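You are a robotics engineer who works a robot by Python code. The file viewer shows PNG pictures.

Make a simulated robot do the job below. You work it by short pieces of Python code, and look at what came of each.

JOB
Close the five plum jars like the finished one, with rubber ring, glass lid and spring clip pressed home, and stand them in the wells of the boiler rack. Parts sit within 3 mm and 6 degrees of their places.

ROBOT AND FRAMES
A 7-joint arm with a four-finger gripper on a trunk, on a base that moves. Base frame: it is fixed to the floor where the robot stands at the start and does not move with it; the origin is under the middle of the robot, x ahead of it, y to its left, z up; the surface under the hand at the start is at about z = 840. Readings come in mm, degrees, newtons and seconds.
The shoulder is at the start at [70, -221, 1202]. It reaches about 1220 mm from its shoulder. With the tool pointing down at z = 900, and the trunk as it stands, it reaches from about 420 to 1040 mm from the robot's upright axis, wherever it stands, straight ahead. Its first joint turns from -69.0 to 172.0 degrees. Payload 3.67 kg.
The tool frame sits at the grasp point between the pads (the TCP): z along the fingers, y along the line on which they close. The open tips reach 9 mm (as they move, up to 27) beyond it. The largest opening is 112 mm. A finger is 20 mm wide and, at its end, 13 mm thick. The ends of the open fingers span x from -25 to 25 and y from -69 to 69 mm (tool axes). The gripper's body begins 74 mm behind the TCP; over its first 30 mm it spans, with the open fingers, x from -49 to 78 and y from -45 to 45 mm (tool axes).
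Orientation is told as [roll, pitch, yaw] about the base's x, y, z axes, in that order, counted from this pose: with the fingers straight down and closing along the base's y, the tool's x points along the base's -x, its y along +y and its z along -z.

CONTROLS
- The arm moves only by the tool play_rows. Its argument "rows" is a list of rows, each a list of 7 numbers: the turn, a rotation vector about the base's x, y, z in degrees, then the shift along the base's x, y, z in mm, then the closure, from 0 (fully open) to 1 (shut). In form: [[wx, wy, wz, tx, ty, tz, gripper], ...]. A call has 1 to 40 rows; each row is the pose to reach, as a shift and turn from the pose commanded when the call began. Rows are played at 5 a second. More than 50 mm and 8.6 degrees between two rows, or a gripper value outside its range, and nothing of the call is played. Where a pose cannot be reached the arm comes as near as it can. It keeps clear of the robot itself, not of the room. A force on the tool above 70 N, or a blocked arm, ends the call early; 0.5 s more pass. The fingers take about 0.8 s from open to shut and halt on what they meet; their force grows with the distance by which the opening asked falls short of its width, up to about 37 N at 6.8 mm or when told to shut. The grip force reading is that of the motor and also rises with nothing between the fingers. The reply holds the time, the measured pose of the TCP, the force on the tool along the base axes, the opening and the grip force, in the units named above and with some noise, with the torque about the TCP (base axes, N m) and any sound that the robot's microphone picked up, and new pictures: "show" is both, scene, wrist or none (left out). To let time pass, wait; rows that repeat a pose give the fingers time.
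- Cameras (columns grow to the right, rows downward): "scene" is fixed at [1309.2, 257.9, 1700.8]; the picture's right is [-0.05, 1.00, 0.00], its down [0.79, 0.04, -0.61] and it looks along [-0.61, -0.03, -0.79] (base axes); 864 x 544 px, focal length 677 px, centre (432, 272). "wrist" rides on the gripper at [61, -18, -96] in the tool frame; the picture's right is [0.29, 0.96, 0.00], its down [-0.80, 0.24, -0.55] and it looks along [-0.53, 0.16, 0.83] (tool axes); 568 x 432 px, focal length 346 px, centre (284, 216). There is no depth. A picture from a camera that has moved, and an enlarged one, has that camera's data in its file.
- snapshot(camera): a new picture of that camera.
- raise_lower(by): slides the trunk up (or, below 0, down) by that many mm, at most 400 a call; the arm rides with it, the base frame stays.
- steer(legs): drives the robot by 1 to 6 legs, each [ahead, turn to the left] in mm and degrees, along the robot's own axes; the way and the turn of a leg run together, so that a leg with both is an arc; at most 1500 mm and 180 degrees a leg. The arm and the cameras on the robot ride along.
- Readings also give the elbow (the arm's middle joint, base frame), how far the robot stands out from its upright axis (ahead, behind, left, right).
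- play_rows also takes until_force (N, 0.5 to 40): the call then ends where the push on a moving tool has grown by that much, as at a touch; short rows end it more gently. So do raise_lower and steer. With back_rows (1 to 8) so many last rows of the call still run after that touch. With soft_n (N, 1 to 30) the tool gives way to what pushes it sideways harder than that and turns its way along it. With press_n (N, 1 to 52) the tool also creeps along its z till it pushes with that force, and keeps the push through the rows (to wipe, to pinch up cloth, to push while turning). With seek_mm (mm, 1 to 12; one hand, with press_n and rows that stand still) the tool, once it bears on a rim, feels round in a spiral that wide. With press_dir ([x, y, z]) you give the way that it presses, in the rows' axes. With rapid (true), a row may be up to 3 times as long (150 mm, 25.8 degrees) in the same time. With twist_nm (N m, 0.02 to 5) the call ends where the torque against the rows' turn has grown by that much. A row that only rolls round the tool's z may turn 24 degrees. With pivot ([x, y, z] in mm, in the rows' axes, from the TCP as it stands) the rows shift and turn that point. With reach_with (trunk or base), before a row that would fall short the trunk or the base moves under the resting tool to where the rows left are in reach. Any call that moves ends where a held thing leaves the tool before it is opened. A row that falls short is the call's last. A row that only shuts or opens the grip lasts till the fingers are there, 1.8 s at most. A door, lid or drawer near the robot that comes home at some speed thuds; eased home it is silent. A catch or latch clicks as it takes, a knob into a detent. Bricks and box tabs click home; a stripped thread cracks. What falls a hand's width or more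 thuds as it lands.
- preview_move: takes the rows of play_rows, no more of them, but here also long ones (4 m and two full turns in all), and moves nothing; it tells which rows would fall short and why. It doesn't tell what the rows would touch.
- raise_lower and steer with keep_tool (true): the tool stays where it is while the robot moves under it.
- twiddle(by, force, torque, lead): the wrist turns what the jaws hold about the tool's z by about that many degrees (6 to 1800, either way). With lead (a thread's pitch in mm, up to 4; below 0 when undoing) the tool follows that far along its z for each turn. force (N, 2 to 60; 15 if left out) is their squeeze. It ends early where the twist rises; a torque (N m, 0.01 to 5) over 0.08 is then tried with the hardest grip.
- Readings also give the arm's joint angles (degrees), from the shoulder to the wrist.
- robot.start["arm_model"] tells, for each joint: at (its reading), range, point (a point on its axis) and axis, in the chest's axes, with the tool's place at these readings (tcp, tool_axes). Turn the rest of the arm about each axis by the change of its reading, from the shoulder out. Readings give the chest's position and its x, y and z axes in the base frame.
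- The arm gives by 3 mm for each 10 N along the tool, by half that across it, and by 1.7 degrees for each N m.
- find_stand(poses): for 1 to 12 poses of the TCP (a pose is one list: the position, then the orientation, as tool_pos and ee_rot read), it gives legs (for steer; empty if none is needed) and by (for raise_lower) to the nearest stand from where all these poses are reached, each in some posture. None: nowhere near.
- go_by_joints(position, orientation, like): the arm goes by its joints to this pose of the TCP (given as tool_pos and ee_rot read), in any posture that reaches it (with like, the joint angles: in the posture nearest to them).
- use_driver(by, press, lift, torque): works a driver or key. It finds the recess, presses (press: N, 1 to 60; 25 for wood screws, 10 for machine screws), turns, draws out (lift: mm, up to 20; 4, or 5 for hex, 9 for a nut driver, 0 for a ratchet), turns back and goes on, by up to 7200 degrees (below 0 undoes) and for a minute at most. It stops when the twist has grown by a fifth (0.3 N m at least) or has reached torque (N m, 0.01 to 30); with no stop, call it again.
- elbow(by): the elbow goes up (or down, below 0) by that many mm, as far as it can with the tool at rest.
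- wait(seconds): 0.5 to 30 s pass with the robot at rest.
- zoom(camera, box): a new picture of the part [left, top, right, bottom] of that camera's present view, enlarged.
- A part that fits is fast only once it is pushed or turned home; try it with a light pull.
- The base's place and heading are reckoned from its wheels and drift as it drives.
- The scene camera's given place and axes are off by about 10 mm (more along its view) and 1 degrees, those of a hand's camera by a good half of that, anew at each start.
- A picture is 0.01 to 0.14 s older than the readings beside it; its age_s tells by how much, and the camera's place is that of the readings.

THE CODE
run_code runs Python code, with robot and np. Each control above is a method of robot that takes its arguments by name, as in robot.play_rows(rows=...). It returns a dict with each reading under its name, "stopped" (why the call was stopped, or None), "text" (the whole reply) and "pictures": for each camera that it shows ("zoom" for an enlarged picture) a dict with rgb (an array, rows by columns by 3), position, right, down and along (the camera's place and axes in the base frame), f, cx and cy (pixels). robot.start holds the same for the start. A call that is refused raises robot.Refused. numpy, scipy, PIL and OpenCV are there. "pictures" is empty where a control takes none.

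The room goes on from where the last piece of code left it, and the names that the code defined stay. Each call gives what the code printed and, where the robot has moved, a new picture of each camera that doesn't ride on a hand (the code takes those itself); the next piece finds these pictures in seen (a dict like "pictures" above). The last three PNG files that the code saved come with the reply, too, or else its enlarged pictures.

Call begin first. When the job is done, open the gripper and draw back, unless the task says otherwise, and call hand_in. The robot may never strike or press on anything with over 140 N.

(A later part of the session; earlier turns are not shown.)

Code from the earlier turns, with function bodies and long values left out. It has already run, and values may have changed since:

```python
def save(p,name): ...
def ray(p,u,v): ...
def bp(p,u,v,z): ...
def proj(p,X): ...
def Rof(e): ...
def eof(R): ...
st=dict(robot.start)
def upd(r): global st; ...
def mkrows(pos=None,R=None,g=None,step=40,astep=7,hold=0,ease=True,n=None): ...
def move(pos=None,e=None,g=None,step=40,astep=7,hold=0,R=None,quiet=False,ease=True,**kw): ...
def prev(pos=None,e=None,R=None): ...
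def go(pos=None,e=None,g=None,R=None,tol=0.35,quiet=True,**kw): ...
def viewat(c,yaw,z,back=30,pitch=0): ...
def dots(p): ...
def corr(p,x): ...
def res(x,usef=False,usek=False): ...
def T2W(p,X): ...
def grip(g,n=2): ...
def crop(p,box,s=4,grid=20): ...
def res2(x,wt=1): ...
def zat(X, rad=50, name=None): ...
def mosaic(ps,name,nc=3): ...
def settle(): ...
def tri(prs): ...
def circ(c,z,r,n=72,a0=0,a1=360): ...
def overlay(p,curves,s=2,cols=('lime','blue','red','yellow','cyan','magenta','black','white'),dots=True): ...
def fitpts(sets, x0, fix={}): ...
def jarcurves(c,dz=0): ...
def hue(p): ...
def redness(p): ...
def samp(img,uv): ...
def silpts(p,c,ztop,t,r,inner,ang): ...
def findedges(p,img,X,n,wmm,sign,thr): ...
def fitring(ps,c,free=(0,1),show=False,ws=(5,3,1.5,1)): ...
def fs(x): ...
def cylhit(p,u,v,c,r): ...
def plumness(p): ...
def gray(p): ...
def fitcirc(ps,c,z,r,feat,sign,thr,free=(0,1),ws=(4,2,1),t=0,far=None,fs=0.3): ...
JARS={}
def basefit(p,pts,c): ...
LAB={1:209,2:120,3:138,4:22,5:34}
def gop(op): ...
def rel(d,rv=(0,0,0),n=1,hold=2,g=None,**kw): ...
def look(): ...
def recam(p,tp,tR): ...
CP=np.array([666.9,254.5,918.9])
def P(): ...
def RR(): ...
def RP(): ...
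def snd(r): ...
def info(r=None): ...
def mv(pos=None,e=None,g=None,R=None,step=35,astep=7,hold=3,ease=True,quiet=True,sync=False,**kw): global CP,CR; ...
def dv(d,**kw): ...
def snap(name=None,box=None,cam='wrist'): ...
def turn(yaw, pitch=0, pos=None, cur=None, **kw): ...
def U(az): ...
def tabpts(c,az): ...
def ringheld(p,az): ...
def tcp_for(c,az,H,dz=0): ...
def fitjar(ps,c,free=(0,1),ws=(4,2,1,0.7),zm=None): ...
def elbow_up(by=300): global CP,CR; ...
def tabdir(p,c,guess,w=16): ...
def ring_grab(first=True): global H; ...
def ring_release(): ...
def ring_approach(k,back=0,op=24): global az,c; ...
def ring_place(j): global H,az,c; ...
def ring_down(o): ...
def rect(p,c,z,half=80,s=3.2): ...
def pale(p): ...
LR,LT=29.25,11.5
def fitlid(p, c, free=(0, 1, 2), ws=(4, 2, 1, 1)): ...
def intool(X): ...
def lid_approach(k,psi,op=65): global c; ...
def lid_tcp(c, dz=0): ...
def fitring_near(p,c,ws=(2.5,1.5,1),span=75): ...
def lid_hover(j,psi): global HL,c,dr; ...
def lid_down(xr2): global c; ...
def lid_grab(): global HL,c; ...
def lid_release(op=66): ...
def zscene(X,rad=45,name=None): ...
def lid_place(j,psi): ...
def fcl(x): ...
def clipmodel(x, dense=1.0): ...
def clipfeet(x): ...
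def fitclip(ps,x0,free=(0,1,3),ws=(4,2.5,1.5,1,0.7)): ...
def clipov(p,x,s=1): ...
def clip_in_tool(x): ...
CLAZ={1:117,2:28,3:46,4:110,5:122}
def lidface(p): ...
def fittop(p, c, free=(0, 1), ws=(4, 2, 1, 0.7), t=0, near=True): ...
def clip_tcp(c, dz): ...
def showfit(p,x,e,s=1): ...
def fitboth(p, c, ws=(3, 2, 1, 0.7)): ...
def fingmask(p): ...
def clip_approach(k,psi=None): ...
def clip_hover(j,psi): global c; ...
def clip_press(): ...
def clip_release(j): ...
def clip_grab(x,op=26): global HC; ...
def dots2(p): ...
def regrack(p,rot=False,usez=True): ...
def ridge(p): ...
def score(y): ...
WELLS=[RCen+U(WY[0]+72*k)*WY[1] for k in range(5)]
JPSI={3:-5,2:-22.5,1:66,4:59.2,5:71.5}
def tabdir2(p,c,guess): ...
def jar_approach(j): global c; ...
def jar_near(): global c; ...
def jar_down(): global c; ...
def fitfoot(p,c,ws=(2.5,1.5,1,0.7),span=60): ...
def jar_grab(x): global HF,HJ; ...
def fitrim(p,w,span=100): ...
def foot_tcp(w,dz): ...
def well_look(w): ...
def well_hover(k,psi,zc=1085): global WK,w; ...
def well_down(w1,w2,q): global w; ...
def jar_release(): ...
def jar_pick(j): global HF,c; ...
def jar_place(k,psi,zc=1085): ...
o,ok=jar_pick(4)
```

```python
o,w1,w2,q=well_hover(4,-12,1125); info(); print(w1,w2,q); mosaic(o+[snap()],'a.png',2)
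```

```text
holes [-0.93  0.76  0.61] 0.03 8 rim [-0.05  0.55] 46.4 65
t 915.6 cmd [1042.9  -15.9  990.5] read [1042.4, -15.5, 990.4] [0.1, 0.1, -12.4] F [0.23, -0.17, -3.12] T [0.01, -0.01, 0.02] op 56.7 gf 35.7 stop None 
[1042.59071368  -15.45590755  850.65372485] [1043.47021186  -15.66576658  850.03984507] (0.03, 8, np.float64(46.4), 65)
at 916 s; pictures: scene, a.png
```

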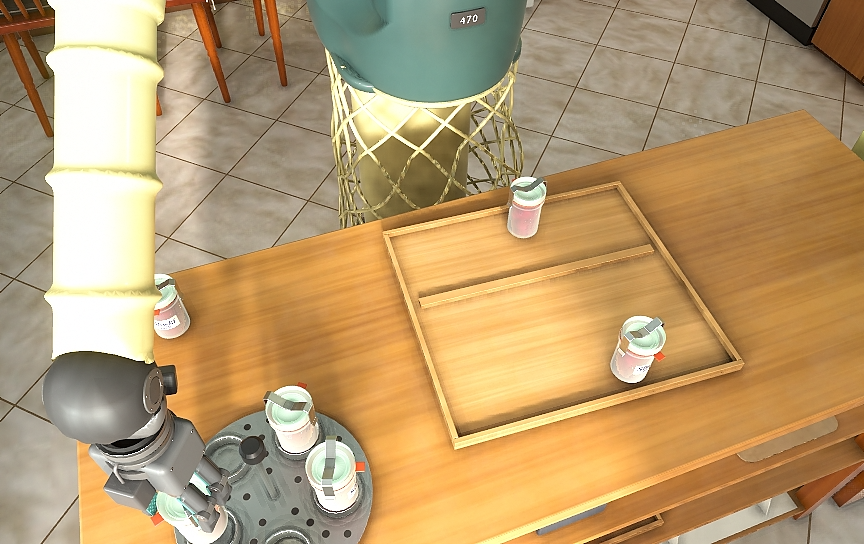

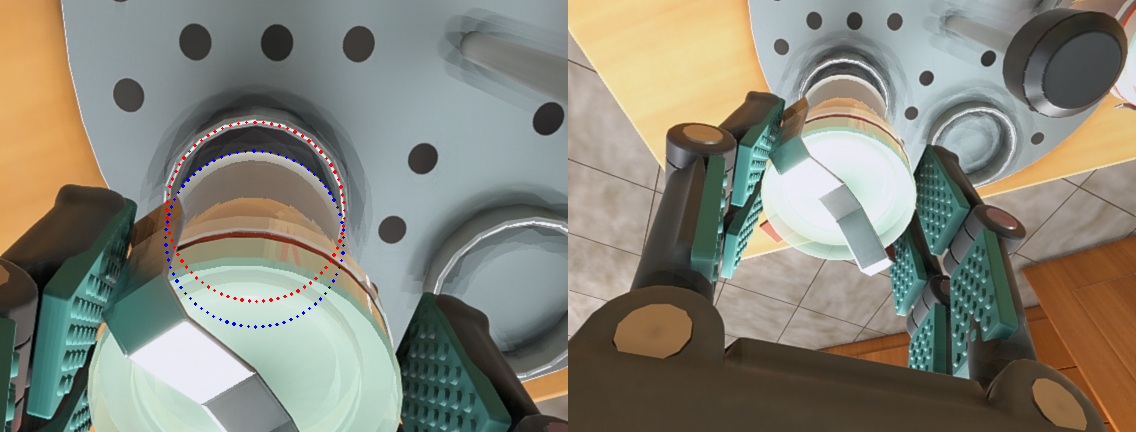

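```python
o,ok=well_down(w1,w2,q); print(ok)
if ok: o.append(jar_release())
mosaic(o,'a.png',3); info()
```

```text
holes [ 0.2  -0.46  0.82] 0.03 8 rim [ 1.15 -0.65] 48.7 63
holes [-0.87  0.3   0.46] 0.02 8 rim [ 0.1  -0.05] 46.1 63
t 922.8 cmd [1043.4  -16.3  946.2] read [1044.6, -15.6, 946.2] [0.1, 0.0, -12.4] F [-0.3, -0.5, -1.9] T [-0.02, -0.06, -0.02] op 56.7 gf 35.7 stop stopped in row 17: the force on the tool changed by as much as was asked; the commanded pose now lies on the row's line, as far along as the tool got 
t 923.3 cmd [1043.4  -16.3  946.2] read [1044.6, -15.6, 946.2] [0.1, 0.0, -12.4] F [0.34, -0.02, -0.69] T [0.0, -0.04, -0.01] op 56.7 gf 36.3 stop None 
foot over the plate 0.17
True
t 924.7 cmd [1043.4  -16.3  946.2] read [1044.6, -15.6, 945.9] [0.2, 0.0, -12.4] F [0.19, 0.16, -0.04] T [0.01, 0.02, -0.02] op 70.2 gf 0.0 stop None 
t 928.7 cmd [1043.4  -16.3 1021.2] read [1044.5, -18.0, 1023.0] [0.2, 0.1, -12.4] F [0.05, 0.2, 0.02] T [0.03, 0.04, 0.02] op 84.9 gf 0.0 stop None
at 929 s; pictures: scene, a.png
```

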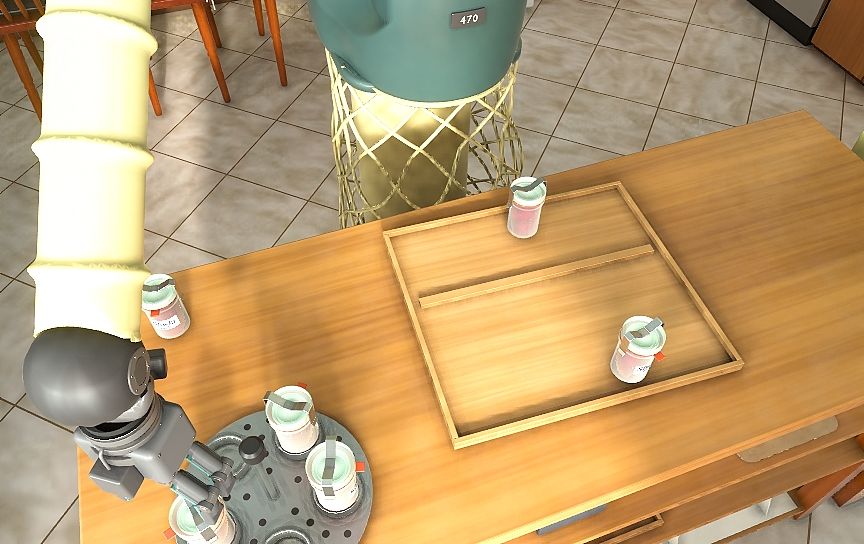

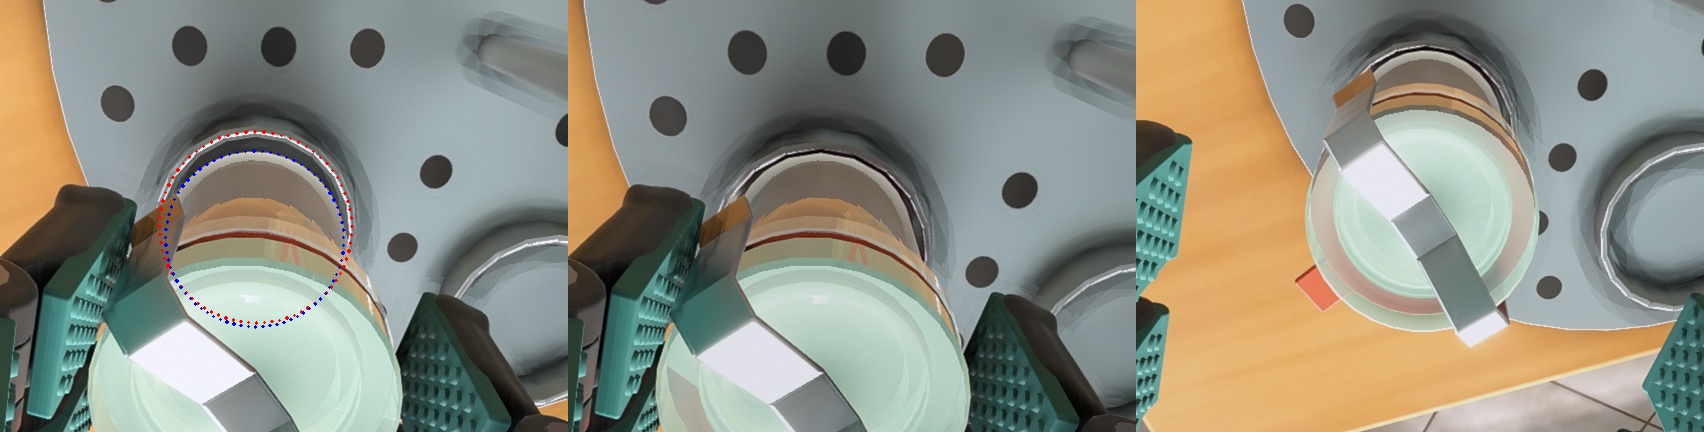

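```python
mv([CP[0],CP[1],1095],hold=0)
turn(30,0,[900,250,1095],g=gop(85),sync=True)
print(st.get('elbow'))
o,ok=jar_pick(5); print(ok); info(); mosaic(o,'a.png',3)
```

```text
[553.0, 76.1, 1601.4]
lid [780.09 522.75 940.83] 0.06 107 clip [779.68 521.05 944.77 122.26] 0.08 129 tab (33.29999999999993, [[27.5, 10.7], [33.2, 12.3], [33.3, 12.4], [33.4, 12.3]])
lid [778.86 522.93 940.64] [ 0.22  1.06 38.19] 0.06 104
lid [778.67 523.38 940.66] [-0.36  0.18 33.99] 0.06 104
down [0.19 0.97 3.89] 0.05 72 [0.35 0.88 3.89] 0.15 (87, 41)
t 947.3 cmd [778.  523.5 945.2] read [779.0, 523.1, 945.4] [0.3, 0.0, 71.7] F [-0.44, 0.0, 0.2] T [0.02, 0.01, -0.03] op 56.8 gf 36.7 stop None 
t 949.4 cmd [778.  523.5 957.2] read [779.3, 523.5, 957.3] [0.3, 0.0, 71.7] F [0.3, 0.01, -3.0] T [0.01, -0.02, 0.0] op 56.8 gf 36.2 stop None 
lid [ 1.12 -0.02  3.24] 0.03 45 foot [ 0.6  -0.25 94.54] 0.07 61
HF [ 0.53 -0.24 94.86]
True
t 949.4 cmd [778.  523.5 957.2] read [779.3, 523.5, 957.3] [0.3, 0.0, 71.7] F [0.3, 0.01, -3.0] T [0.01, -0.02, 0.0] op 56.8 gf 36.2 stop None
at 949 s; pictures: scene, a.png
```

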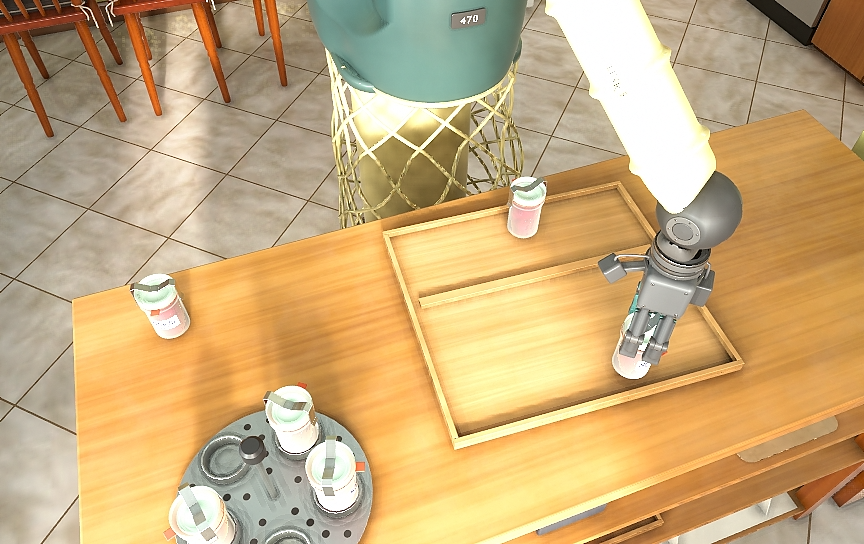

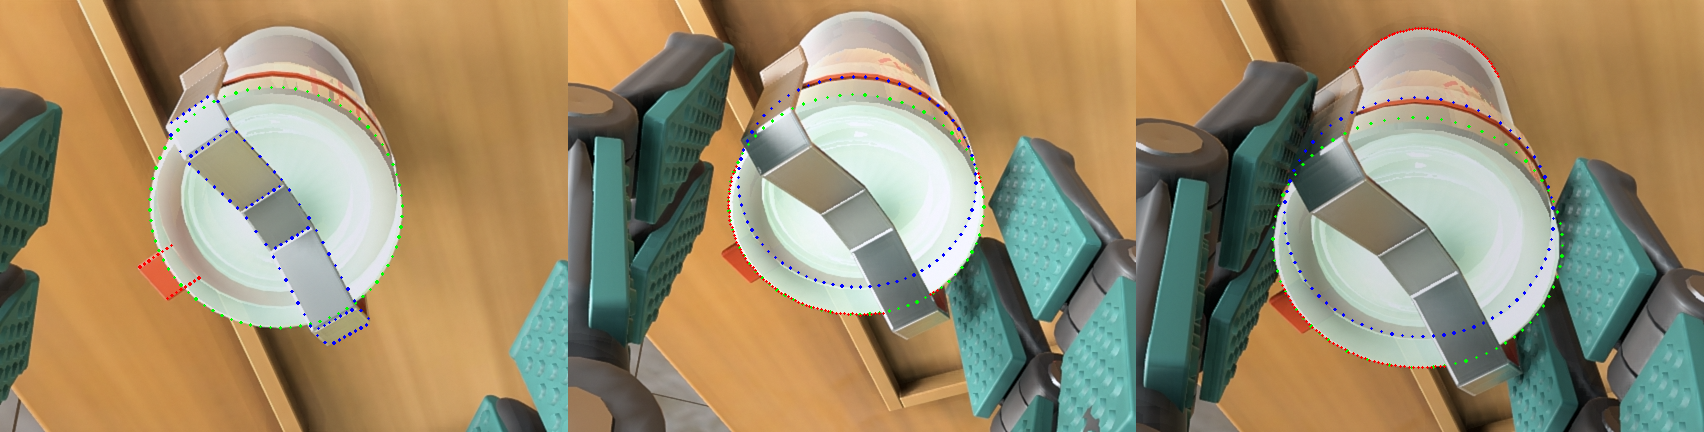

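```python
o,w1,w2,q=well_hover(0,60,1125); info(); print(w1,w2,q); mosaic(o+[snap()],'a.png',2)
```

```text
t 957.2 cmd [1065.8   77.8 1125. ] read [1069.2, 78.3, 1126.0] [-0.1, 0.1, 60.1] F [0.25, -0.29, -3.15] T [0.01, 0.01, -0.03] op 56.8 gf 36.3 stop None 
holes [-0.02 -0.17  0.58] 0.03 8 rim [ 1.  -0.8] 28.8 67
t 960.2 cmd [1065.3   78.9  989.9] read [1064.9, 79.4, 989.8] [-0.1, 0.1, 60.1] F [0.34, -0.34, -3.38] T [-0.01, -0.01, -0.02] op 56.8 gf 36.5 stop None 
[1065.80209571   77.62400018  850.61681902] [1066.82478656   76.99469717  850.03984507] (0.03, 8, np.float64(28.8), 67)
at 960 s; pictures: scene, a.png
```

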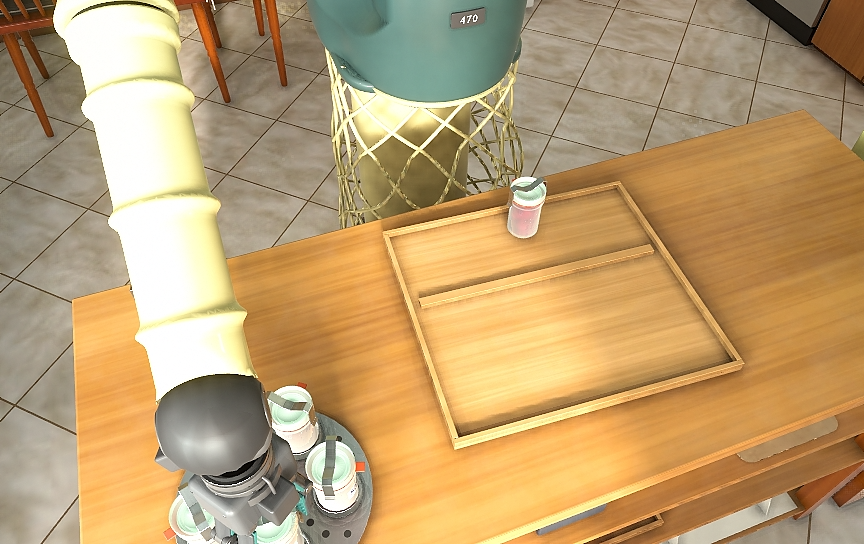

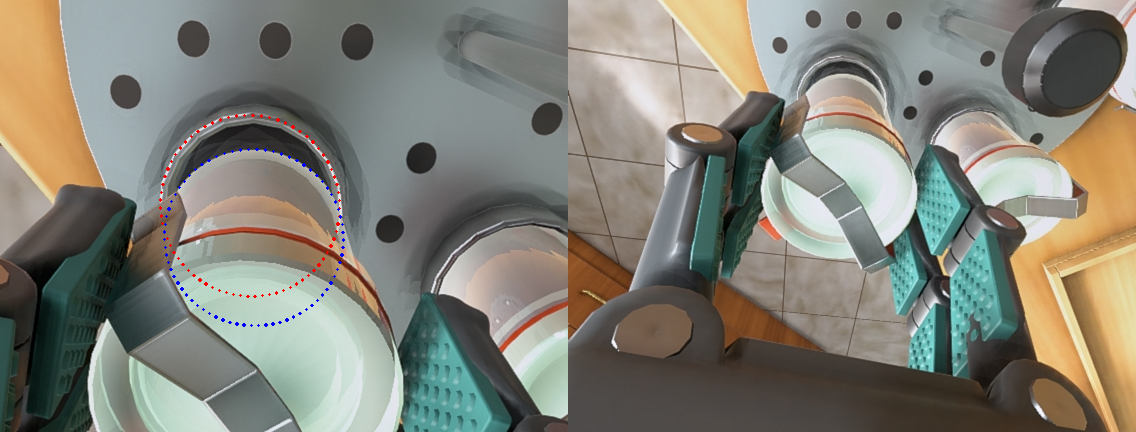

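```python
o,ok=well_down(w1,w2,q); print(ok)
if ok: o.append(jar_release())
mosaic(o,'a.png',3); info()
```

```text
holes [-1.12  0.55  0.82] 0.04 8 rim [-0.05 -0.05] 27.1 63
holes [-0.76  0.01  0.59] 0.02 8 rim [ 0.25 -0.65] 25.5 63
t 967.2 cmd [1065.5   78.   946.7] read [1066.5, 77.2, 946.7] [-0.1, 0.1, 60.1] F [-0.1, -0.2, -0.9] T [0.02, -0.03, -0.01] op 56.8 gf 35.7 stop stopped in row 17: the force on the tool changed by as much as was asked; the commanded pose now lies on the row's line, as far along as the tool got 
t 967.7 cmd [1065.5   78.   946.7] read [1066.5, 77.2, 946.7] [-0.1, 0.1, 60.1] F [0.13, -0.31, -0.64] T [0.02, 0.0, 0.0] op 56.8 gf 35.9 stop None 
foot over the plate 1.26
True
t 969.1 cmd [1065.5   78.   946.7] read [1066.4, 77.2, 946.3] [0.0, 0.1, 60.1] F [0.07, -0.05, -0.13] T [0.0, 0.01, -0.01] op 69.9 gf 0.0 stop None 
t 973.3 cmd [1065.5   78.  1021.7] read [1064.6, 76.7, 1020.7] [0.2, 0.2, 60.2] F [-0.02, -0.22, 0.24] T [0.02, -0.04, 0.01] op 85.2 gf 0.1 stop None
at 973 s; pictures: scene, a.png
```

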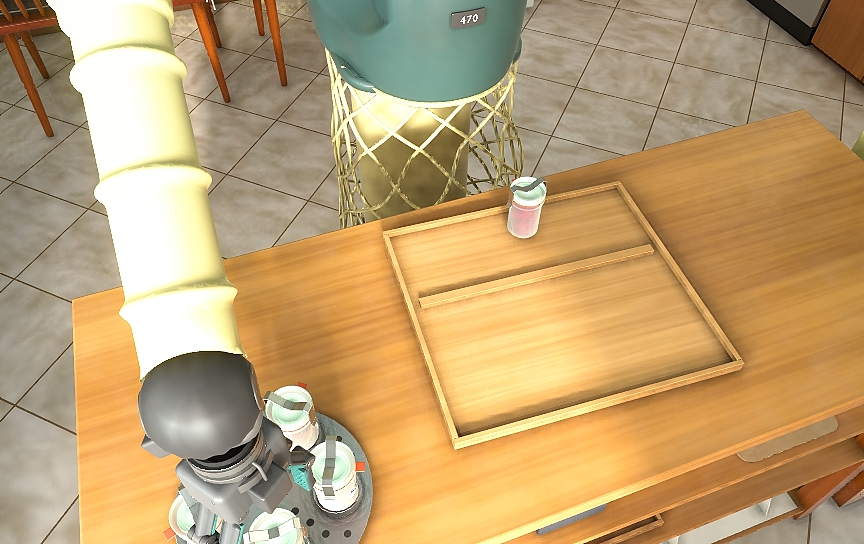

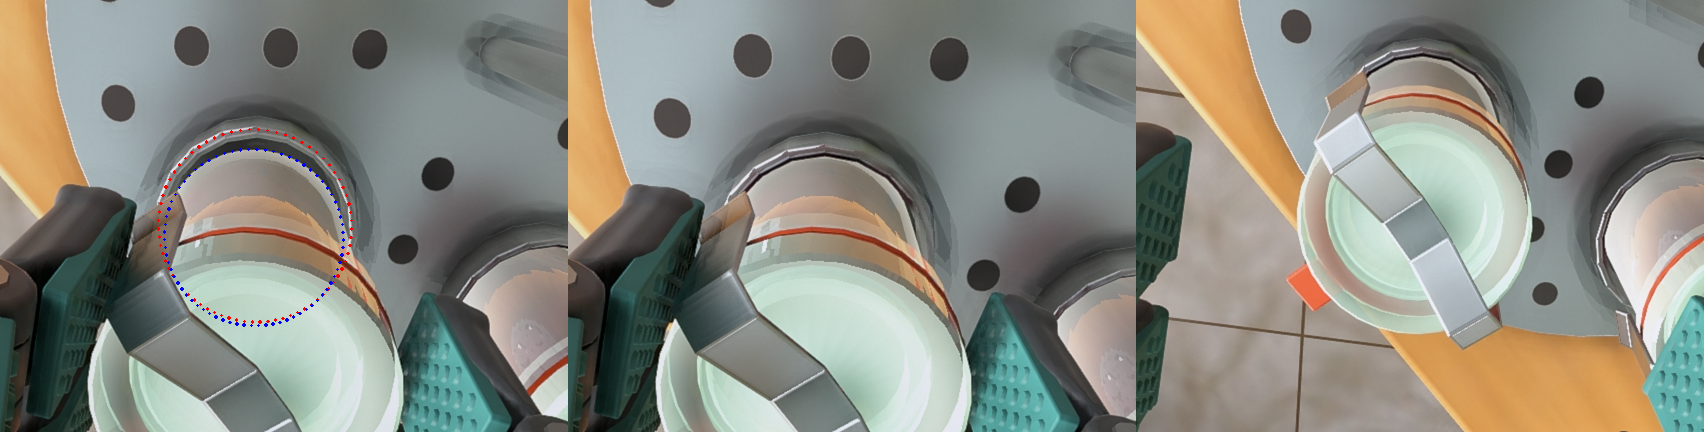

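```python
mv([CP[0],CP[1],1095],hold=0)
turn(63,0,[750,250,1095],g=gop(85),sync=True)
print(st.get('elbow'))
o,ok=jar_pick(1); print(ok); info(); mosaic(o,'a.png',3); print(st.get('elbow'))
```

```text
[493.1, 18.4, 1651.1]
lid [507.09 379.94 940.21] 0.06 107 clip [507.58 378.9  944.25 117.29] 0.1 131 tab (210.3499999999988, [[210.6, 12.7], [210.4, 12.7], [210.2, 12.8], [210.1, 12.9]])
lid [506.91 380.08 941.35] [-1.000e-02  2.300e-01  3.686e+01] 0.01 103
lid [507.32 380.31 941.76] [-0.33 -0.28 33.59] 0.01 103
down [ 0.69 -0.03  4.76] 0.06 74 [ 0.65 -0.07  4.76] 0.07 (92, 41)
t 992.1 cmd [507.1 379.9 946.3] read [506.4, 380.4, 945.5] [0.1, -0.1, 66.1] F [-0.18, 0.13, 0.58] T [0.03, 0.02, 0.01] op 56.7 gf 36.6 stop None 
t 994.2 cmd [507.1 379.9 958.3] read [507.3, 381.0, 956.8] [0.1, -0.2, 66.1] F [-0.17, 0.12, -2.79] T [0.0, -0.02, 0.01] op 56.7 gf 36.2 stop None 
lid [ 0.   -0.08  4.79] 0.03 46 foot [-0.17  0.24 96.09] 0.07 61
HF [-0.17  0.24 96.08]
True
t 994.2 cmd [507.1 379.9 958.3] read [507.3, 381.0, 956.8] [0.1, -0.2, 66.1] F [-0.17, 0.12, -2.79] T [0.0, -0.02, 0.01] op 56.7 gf 36.2 stop None 
[430.3, 237.0, 1633.4]
at 994 s; pictures: scene, a.png
```

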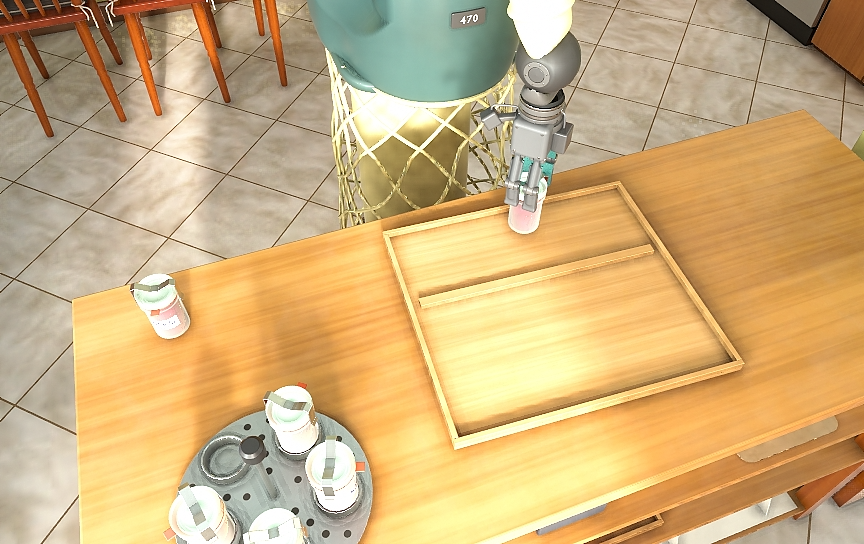

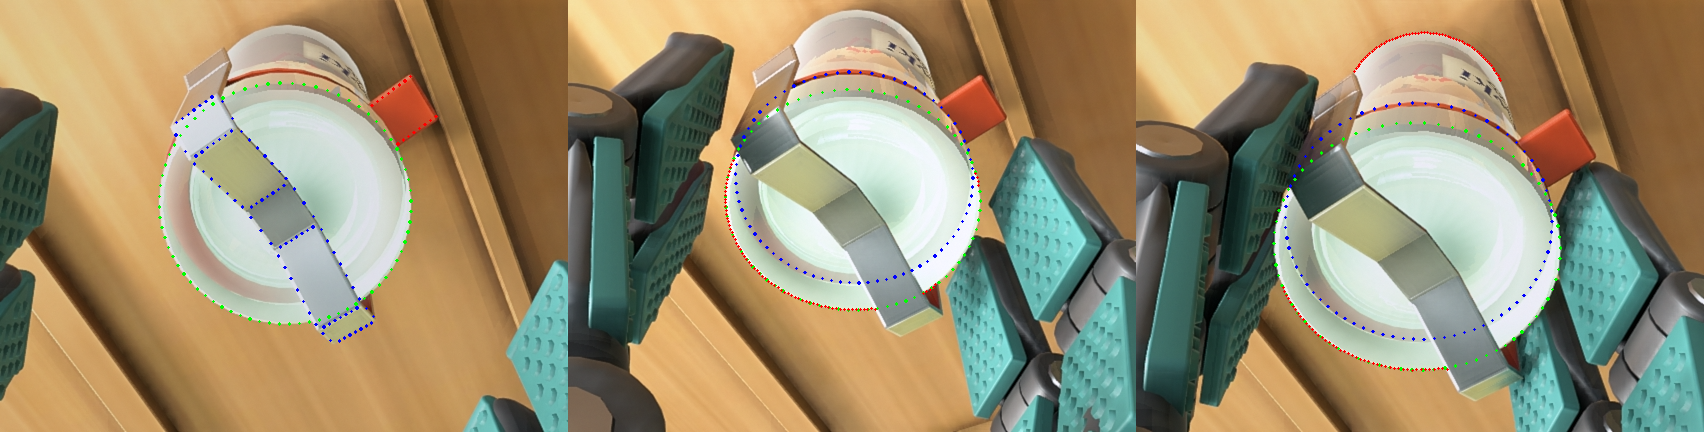

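```python
o,w1,w2,q=well_hover(3,95.6,1125); info(); print(w1,w2,q, st.get('elbow')); mosaic(o+[snap()],'a.png',2)
```

```text
holes [-0.17 -0.44  0.91] 0.06 4 rim [ 0.55 -0.95] 30.7 66
t 1005.5 cmd [947.6 -24.3 991.3] read [947.5, -24.2, 991.3] [-0.2, 0.0, 95.8] F [0.06, -0.29, -3.34] T [-0.01, 0.01, 0.01] op 56.7 gf 36.8 stop None 
[947.05298264 -24.49193641 850.94934426] [947.76845507 -25.00368641 850.03984507] (0.06, 4, np.float64(30.7), 66) [594.2, -193.9, 1497.8]
at 1006 s; pictures: scene, a.png
```

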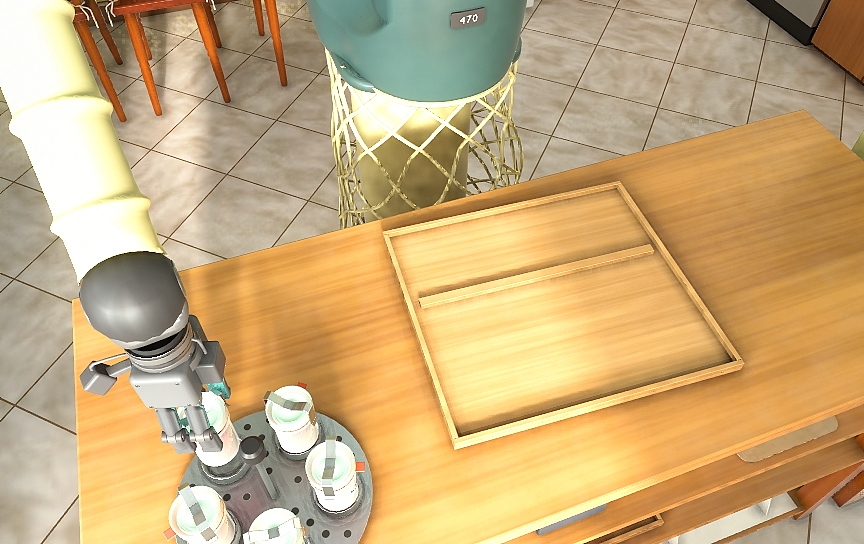

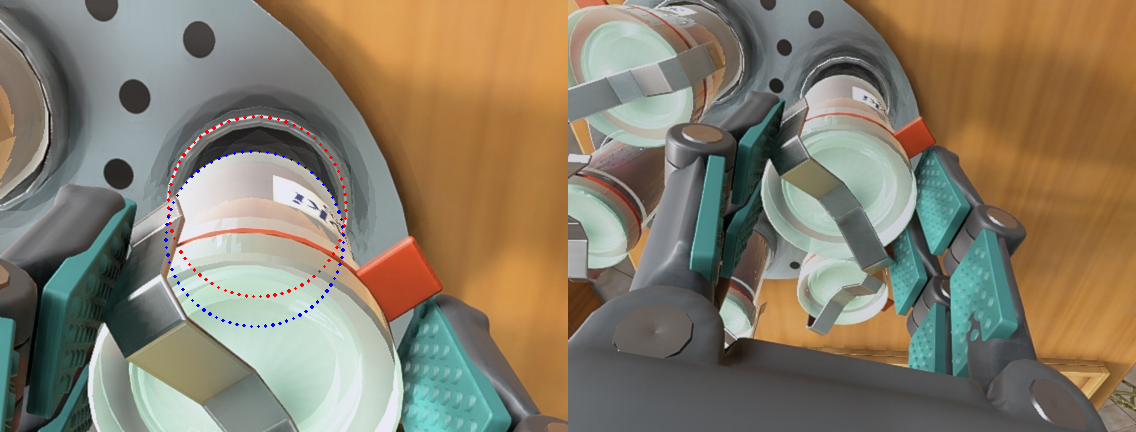

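```python
o,ok=well_down(w1,w2,q); print(ok)
if ok: o.append(jar_release())
mosaic(o,'a.png',3); info()
```

```text
holes [-0.13  0.16  1.09] 0.14 4 rim [ 0.4 -0.5] 31.6 63
t 1011.5 cmd [947.5 -25.1 946.5] read [946.2, -25.0, 946.5] [-0.1, 0.3, 95.9] F [0.0, -0.3, -2.7] T [0.0, -0.04, 0.0] op 56.7 gf 36.3 stop stopped in row 18: the force on the tool changed by as much as was asked; the commanded pose now lies on the row's line, as far along as the tool got 
t 1012.0 cmd [947.5 -25.1 946.5] read [946.2, -24.7, 946.6] [-0.1, 0.3, 95.9] F [-0.01, 0.08, -2.81] T [0.04, 0.0, -0.05] op 56.7 gf 36.7 stop None 
foot over the plate -0.36
True
t 1012.9 cmd [947.5 -25.1 945.9] read [946.1, -25.4, 946.5] [-0.1, 0.2, 95.9] F [0.11, 0.48, -1.22] T [0.11, 0.01, -0.02] op 56.7 gf 36.3 stop None 
t 1014.3 cmd [947.5 -25.1 945.9] read [948.2, -23.4, 945.8] [0.0, 0.2, 95.9] F [0.05, 0.12, -0.06] T [0.0, 0.0, 0.0] op 70.0 gf 0.0 stop None 
t 1018.4 cmd [ 947.5  -25.1 1020.9] read [945.8, -24.9, 1019.3] [0.1, 0.2, 95.9] F [-0.32, -0.08, 0.26] T [0.0, -0.01, -0.03] op 85.0 gf 0.0 stop None
at 1018 s; pictures: scene, a.png
```

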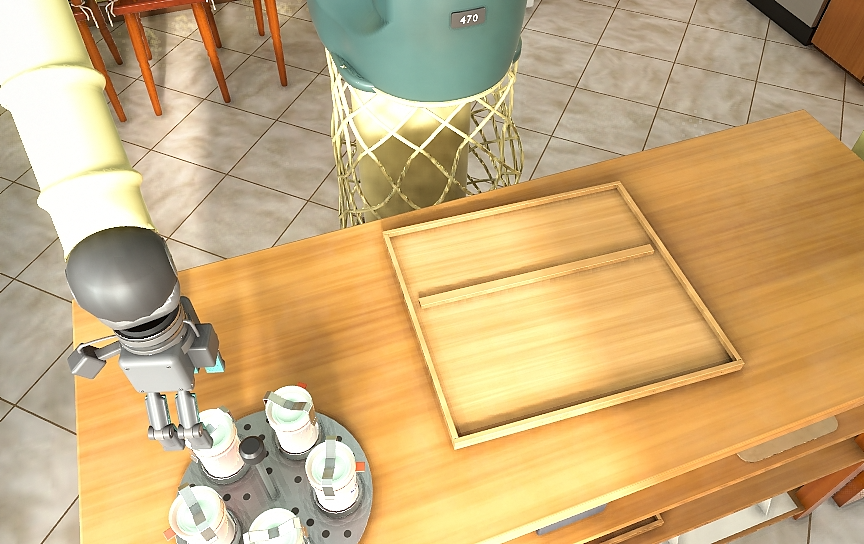

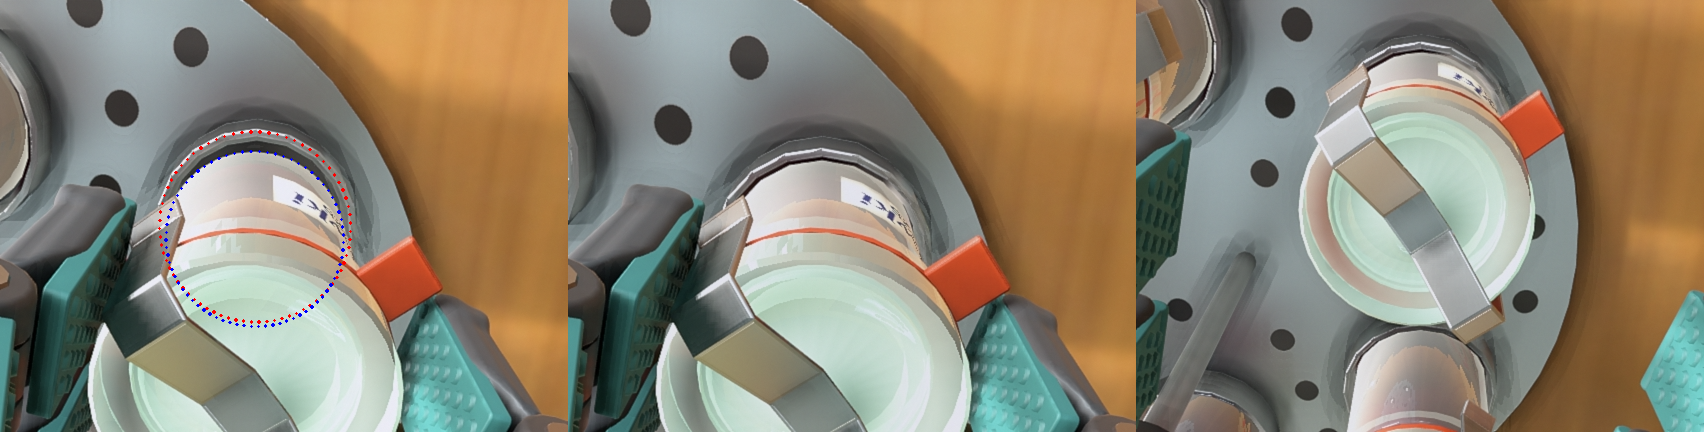

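```python
mv([CP[0],CP[1],1090],hold=0,g=0)
turn(20,0,[1010,52,1090],g=0,sync=True); settle(); info()
pw=snap()
o=[pw]
for k in range(5):
    X=np.array([WELLS[k][0],WELLS[k][1],941.5])
    try:
        p=zat(X,50); xl,m,n,e=fittop(p,X,free=(0,1,2),near=False)
        print(k,'lid',xl.round(1),'off',(xl-X).round(1),m,n)
        o.append(overlay(p,[circ(xl,xl[2],LR)],1))
    except Exception as ex: print(k,ex)
mosaic(o,'a.png',3)
```

```text
t 1023.1 cmd [1009.4   51.5 1089.5] read [1008.7, 51.0, 1089.0] [0.2, 0.2, 20.0] F [0.14, -0.07, -0.07] T [0.0, 0.01, -0.01] op 112.1 gf 0.2 stop None 
0 lid [1066.9   77.8  940. ] off [ 1.1  0.  -1.5] 0.11 77
1 lid [982.4 127.2 941.8] off [-0.9 -0.9  0.3] 0.05 80
2 lid [901.6  81.2 893. ] off [ -8.4  16.1 -48.5] 0.13 21
3 lid [947.2 -24.1 941.5] off [0. 0. 0.] nan 0
4 lid [1045.   -16.7  940.3] off [ 1.5 -0.5 -1.2] 0.05 62
at 1023 s; pictures: scene, a.png
```

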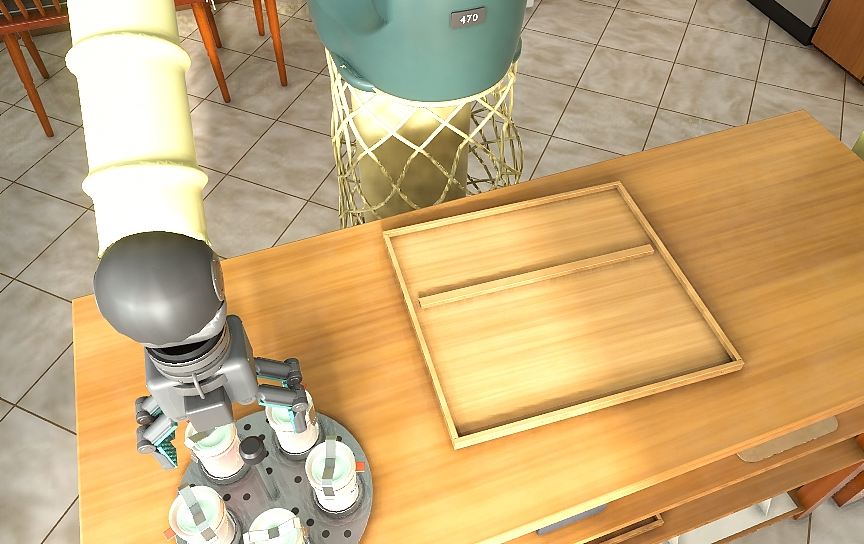

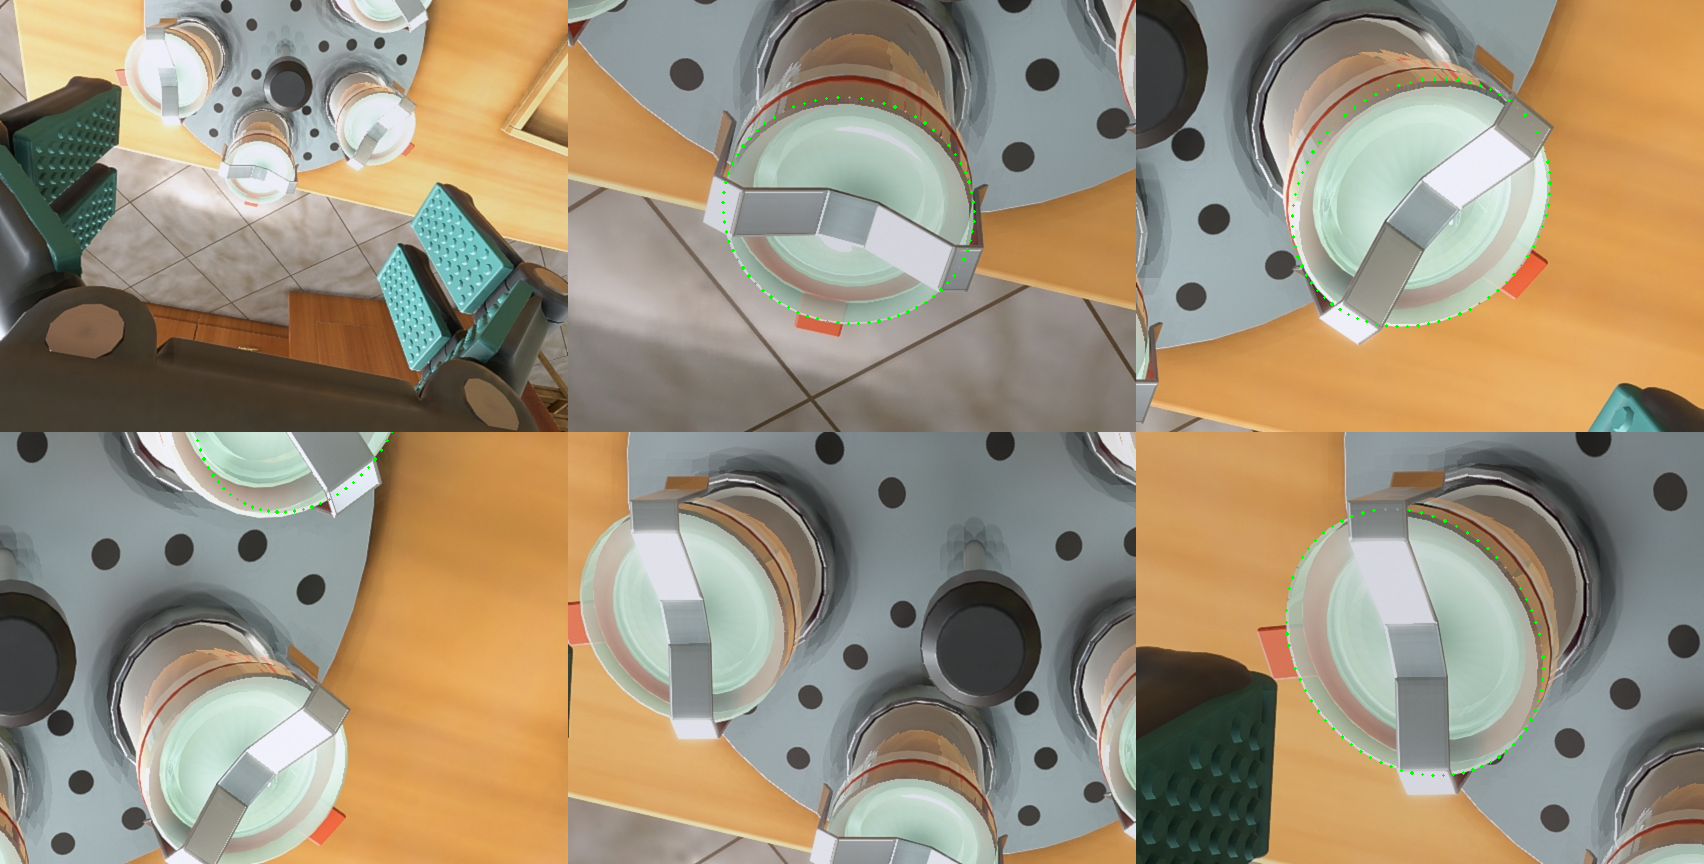

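```python
turn(20,0,[895,10,1110],g=0,sync=True); settle(); info()
pw=snap()
o=[pw]
for k in (2,3):
    X=np.array([WELLS[k][0],WELLS[k][1],941.5])
    p=zat(X,50); xl,m,n,e=fittop(p,X,free=(0,1,2),near=False)
    print(k,'lid',xl.round(1),'off',(xl-X).round(1),m,n)
    o.append(overlay(p,[circ(xl,xl[2],LR)],1))
mosaic(o,'a.png',3)
zat([990,46,920],150,'b.png')
```

```text
t 1025.5 cmd [ 894.6   11.1 1110. ] read [894.3, 12.3, 1110.1] [0.2, 0.2, 20.0] F [0.01, -0.02, -0.28] T [0.04, -0.01, -0.03] op 112.1 gf 0.0 stop None 
2 lid [910.9  68.3 936.1] off [ 0.9  3.2 -5.4] 0.06 83
3 lid [946.7 -25.  940.4] off [-0.5 -0.9 -1.1] 0.11 93
at 1026 s; pictures: scene, a.png, b.png
```

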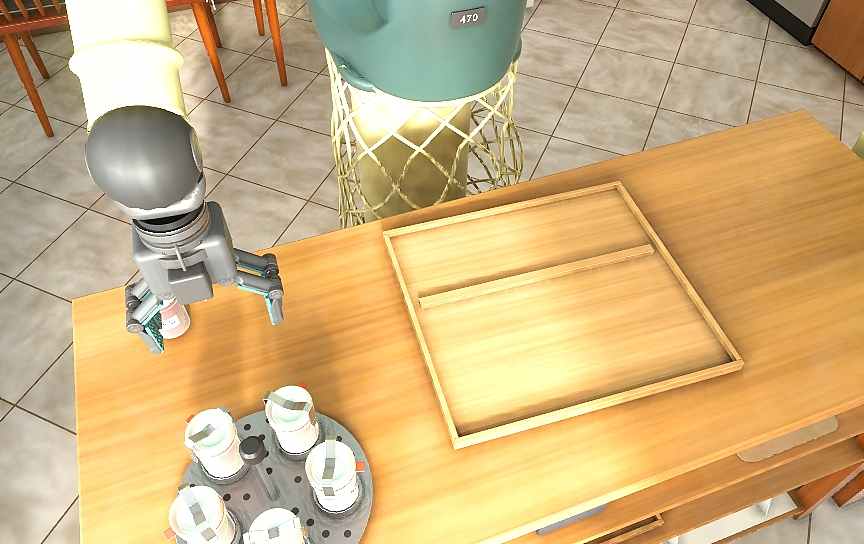

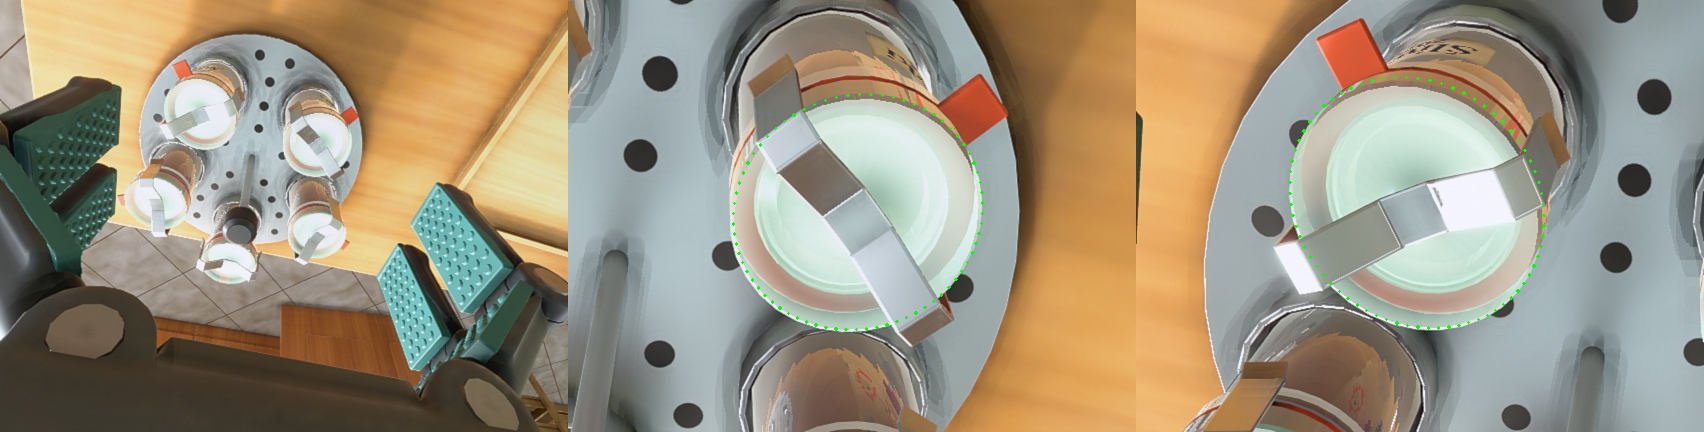

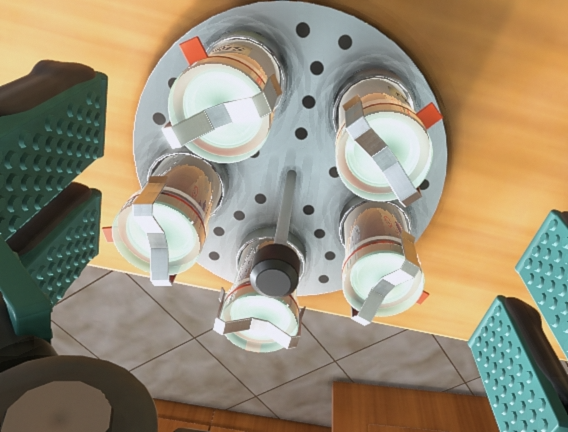

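```python
X=np.array([WELLS[2][0],WELLS[2][1],941.5])
turn(24,0,[X[0],X[1],1090],g=gop(85),sync=True)
mv([X[0],X[1],1030],[0,0,24],sync=True); settle()
p=zat(X,50); xl,m,n,e=fittop(p,X,free=(0,1,2),near=False)
print('lid',xl.round(1),'off',(xl-X).round(1),m,n)
o=[overlay(p,[circ(xl,xl[2],LR)],1)]
xl2,m,n,e=fittop(p,X,free=(0,1),near=False); print(xl2.round(1),m,n)
mv([X[0],X[1],1110],g=0)
turn(20,0,[700,330,1130],g=0,sync=True); settle(); info()
o.append(zscene([985,46,900],140)); o.append(zscene([731,-163,890],75))
mosaic(o,'a.png',3)
```

```text
lid [911.1  65.2 937.7] off [ 1.1  0.1 -3.8] 0.06 95
[909.6  63.8 941.5] 0.2 91
t 1034.4 cmd [ 699.9  329.  1129.7] read [699.8, 328.0, 1129.4] [0.4, 0.0, 20.1] F [-0.14, -0.42, 0.6] T [0.0, 0.02, -0.03] op 112.1 gf 0.2 stop None 
Traceback (most recent call last):
  File "code118", line 11, in <module>
    mosaic(o,'a.png',3)
    ~~~~~~^^^^^^^^^^^^^
  File "code22", line 22, in mosaic
    Image.fromarray(np.vstack([np.hstack(ims[i:i+nc]) for i in range(0,len(ims),nc)])).save(name)
                               ~~~~~~~~~^^^^^^^^^^^^^
ValueError: all the input array dimensions except for the concatenation axis must match exactly, but along dimension 0, the array at index 0 has size 432 and the array at index 1 has size 544
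at 1034 s; pictures: scene, 1174_zoom.png, 1178_zoom.png, 1179_zoom.png
```

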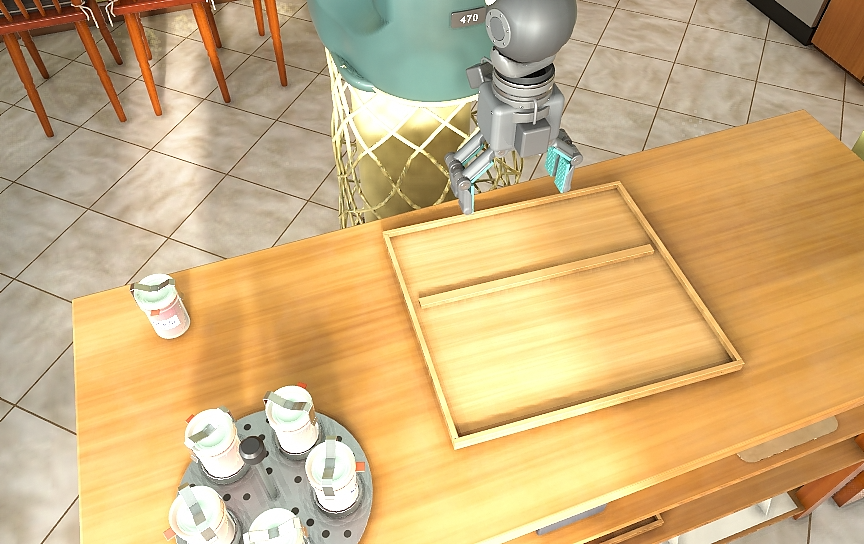

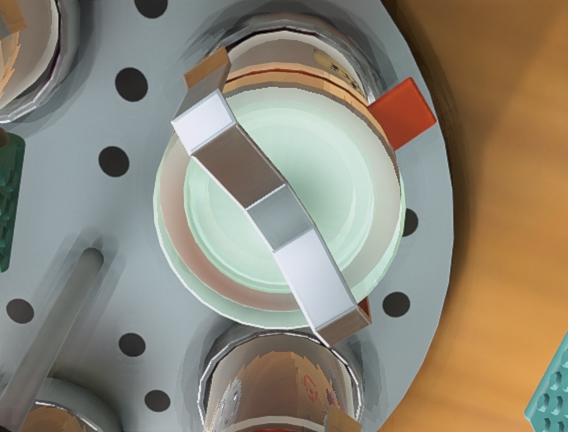

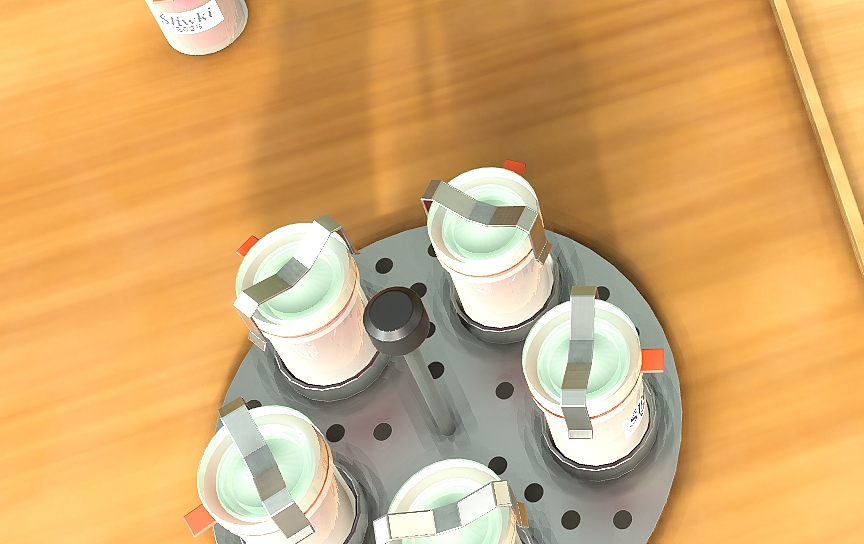

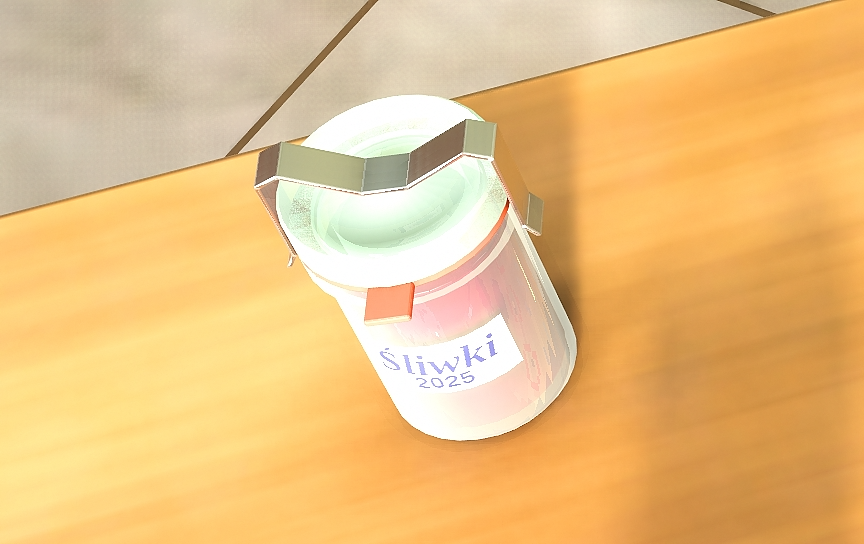

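Request:
hand_in()

```text
Handed in.
```

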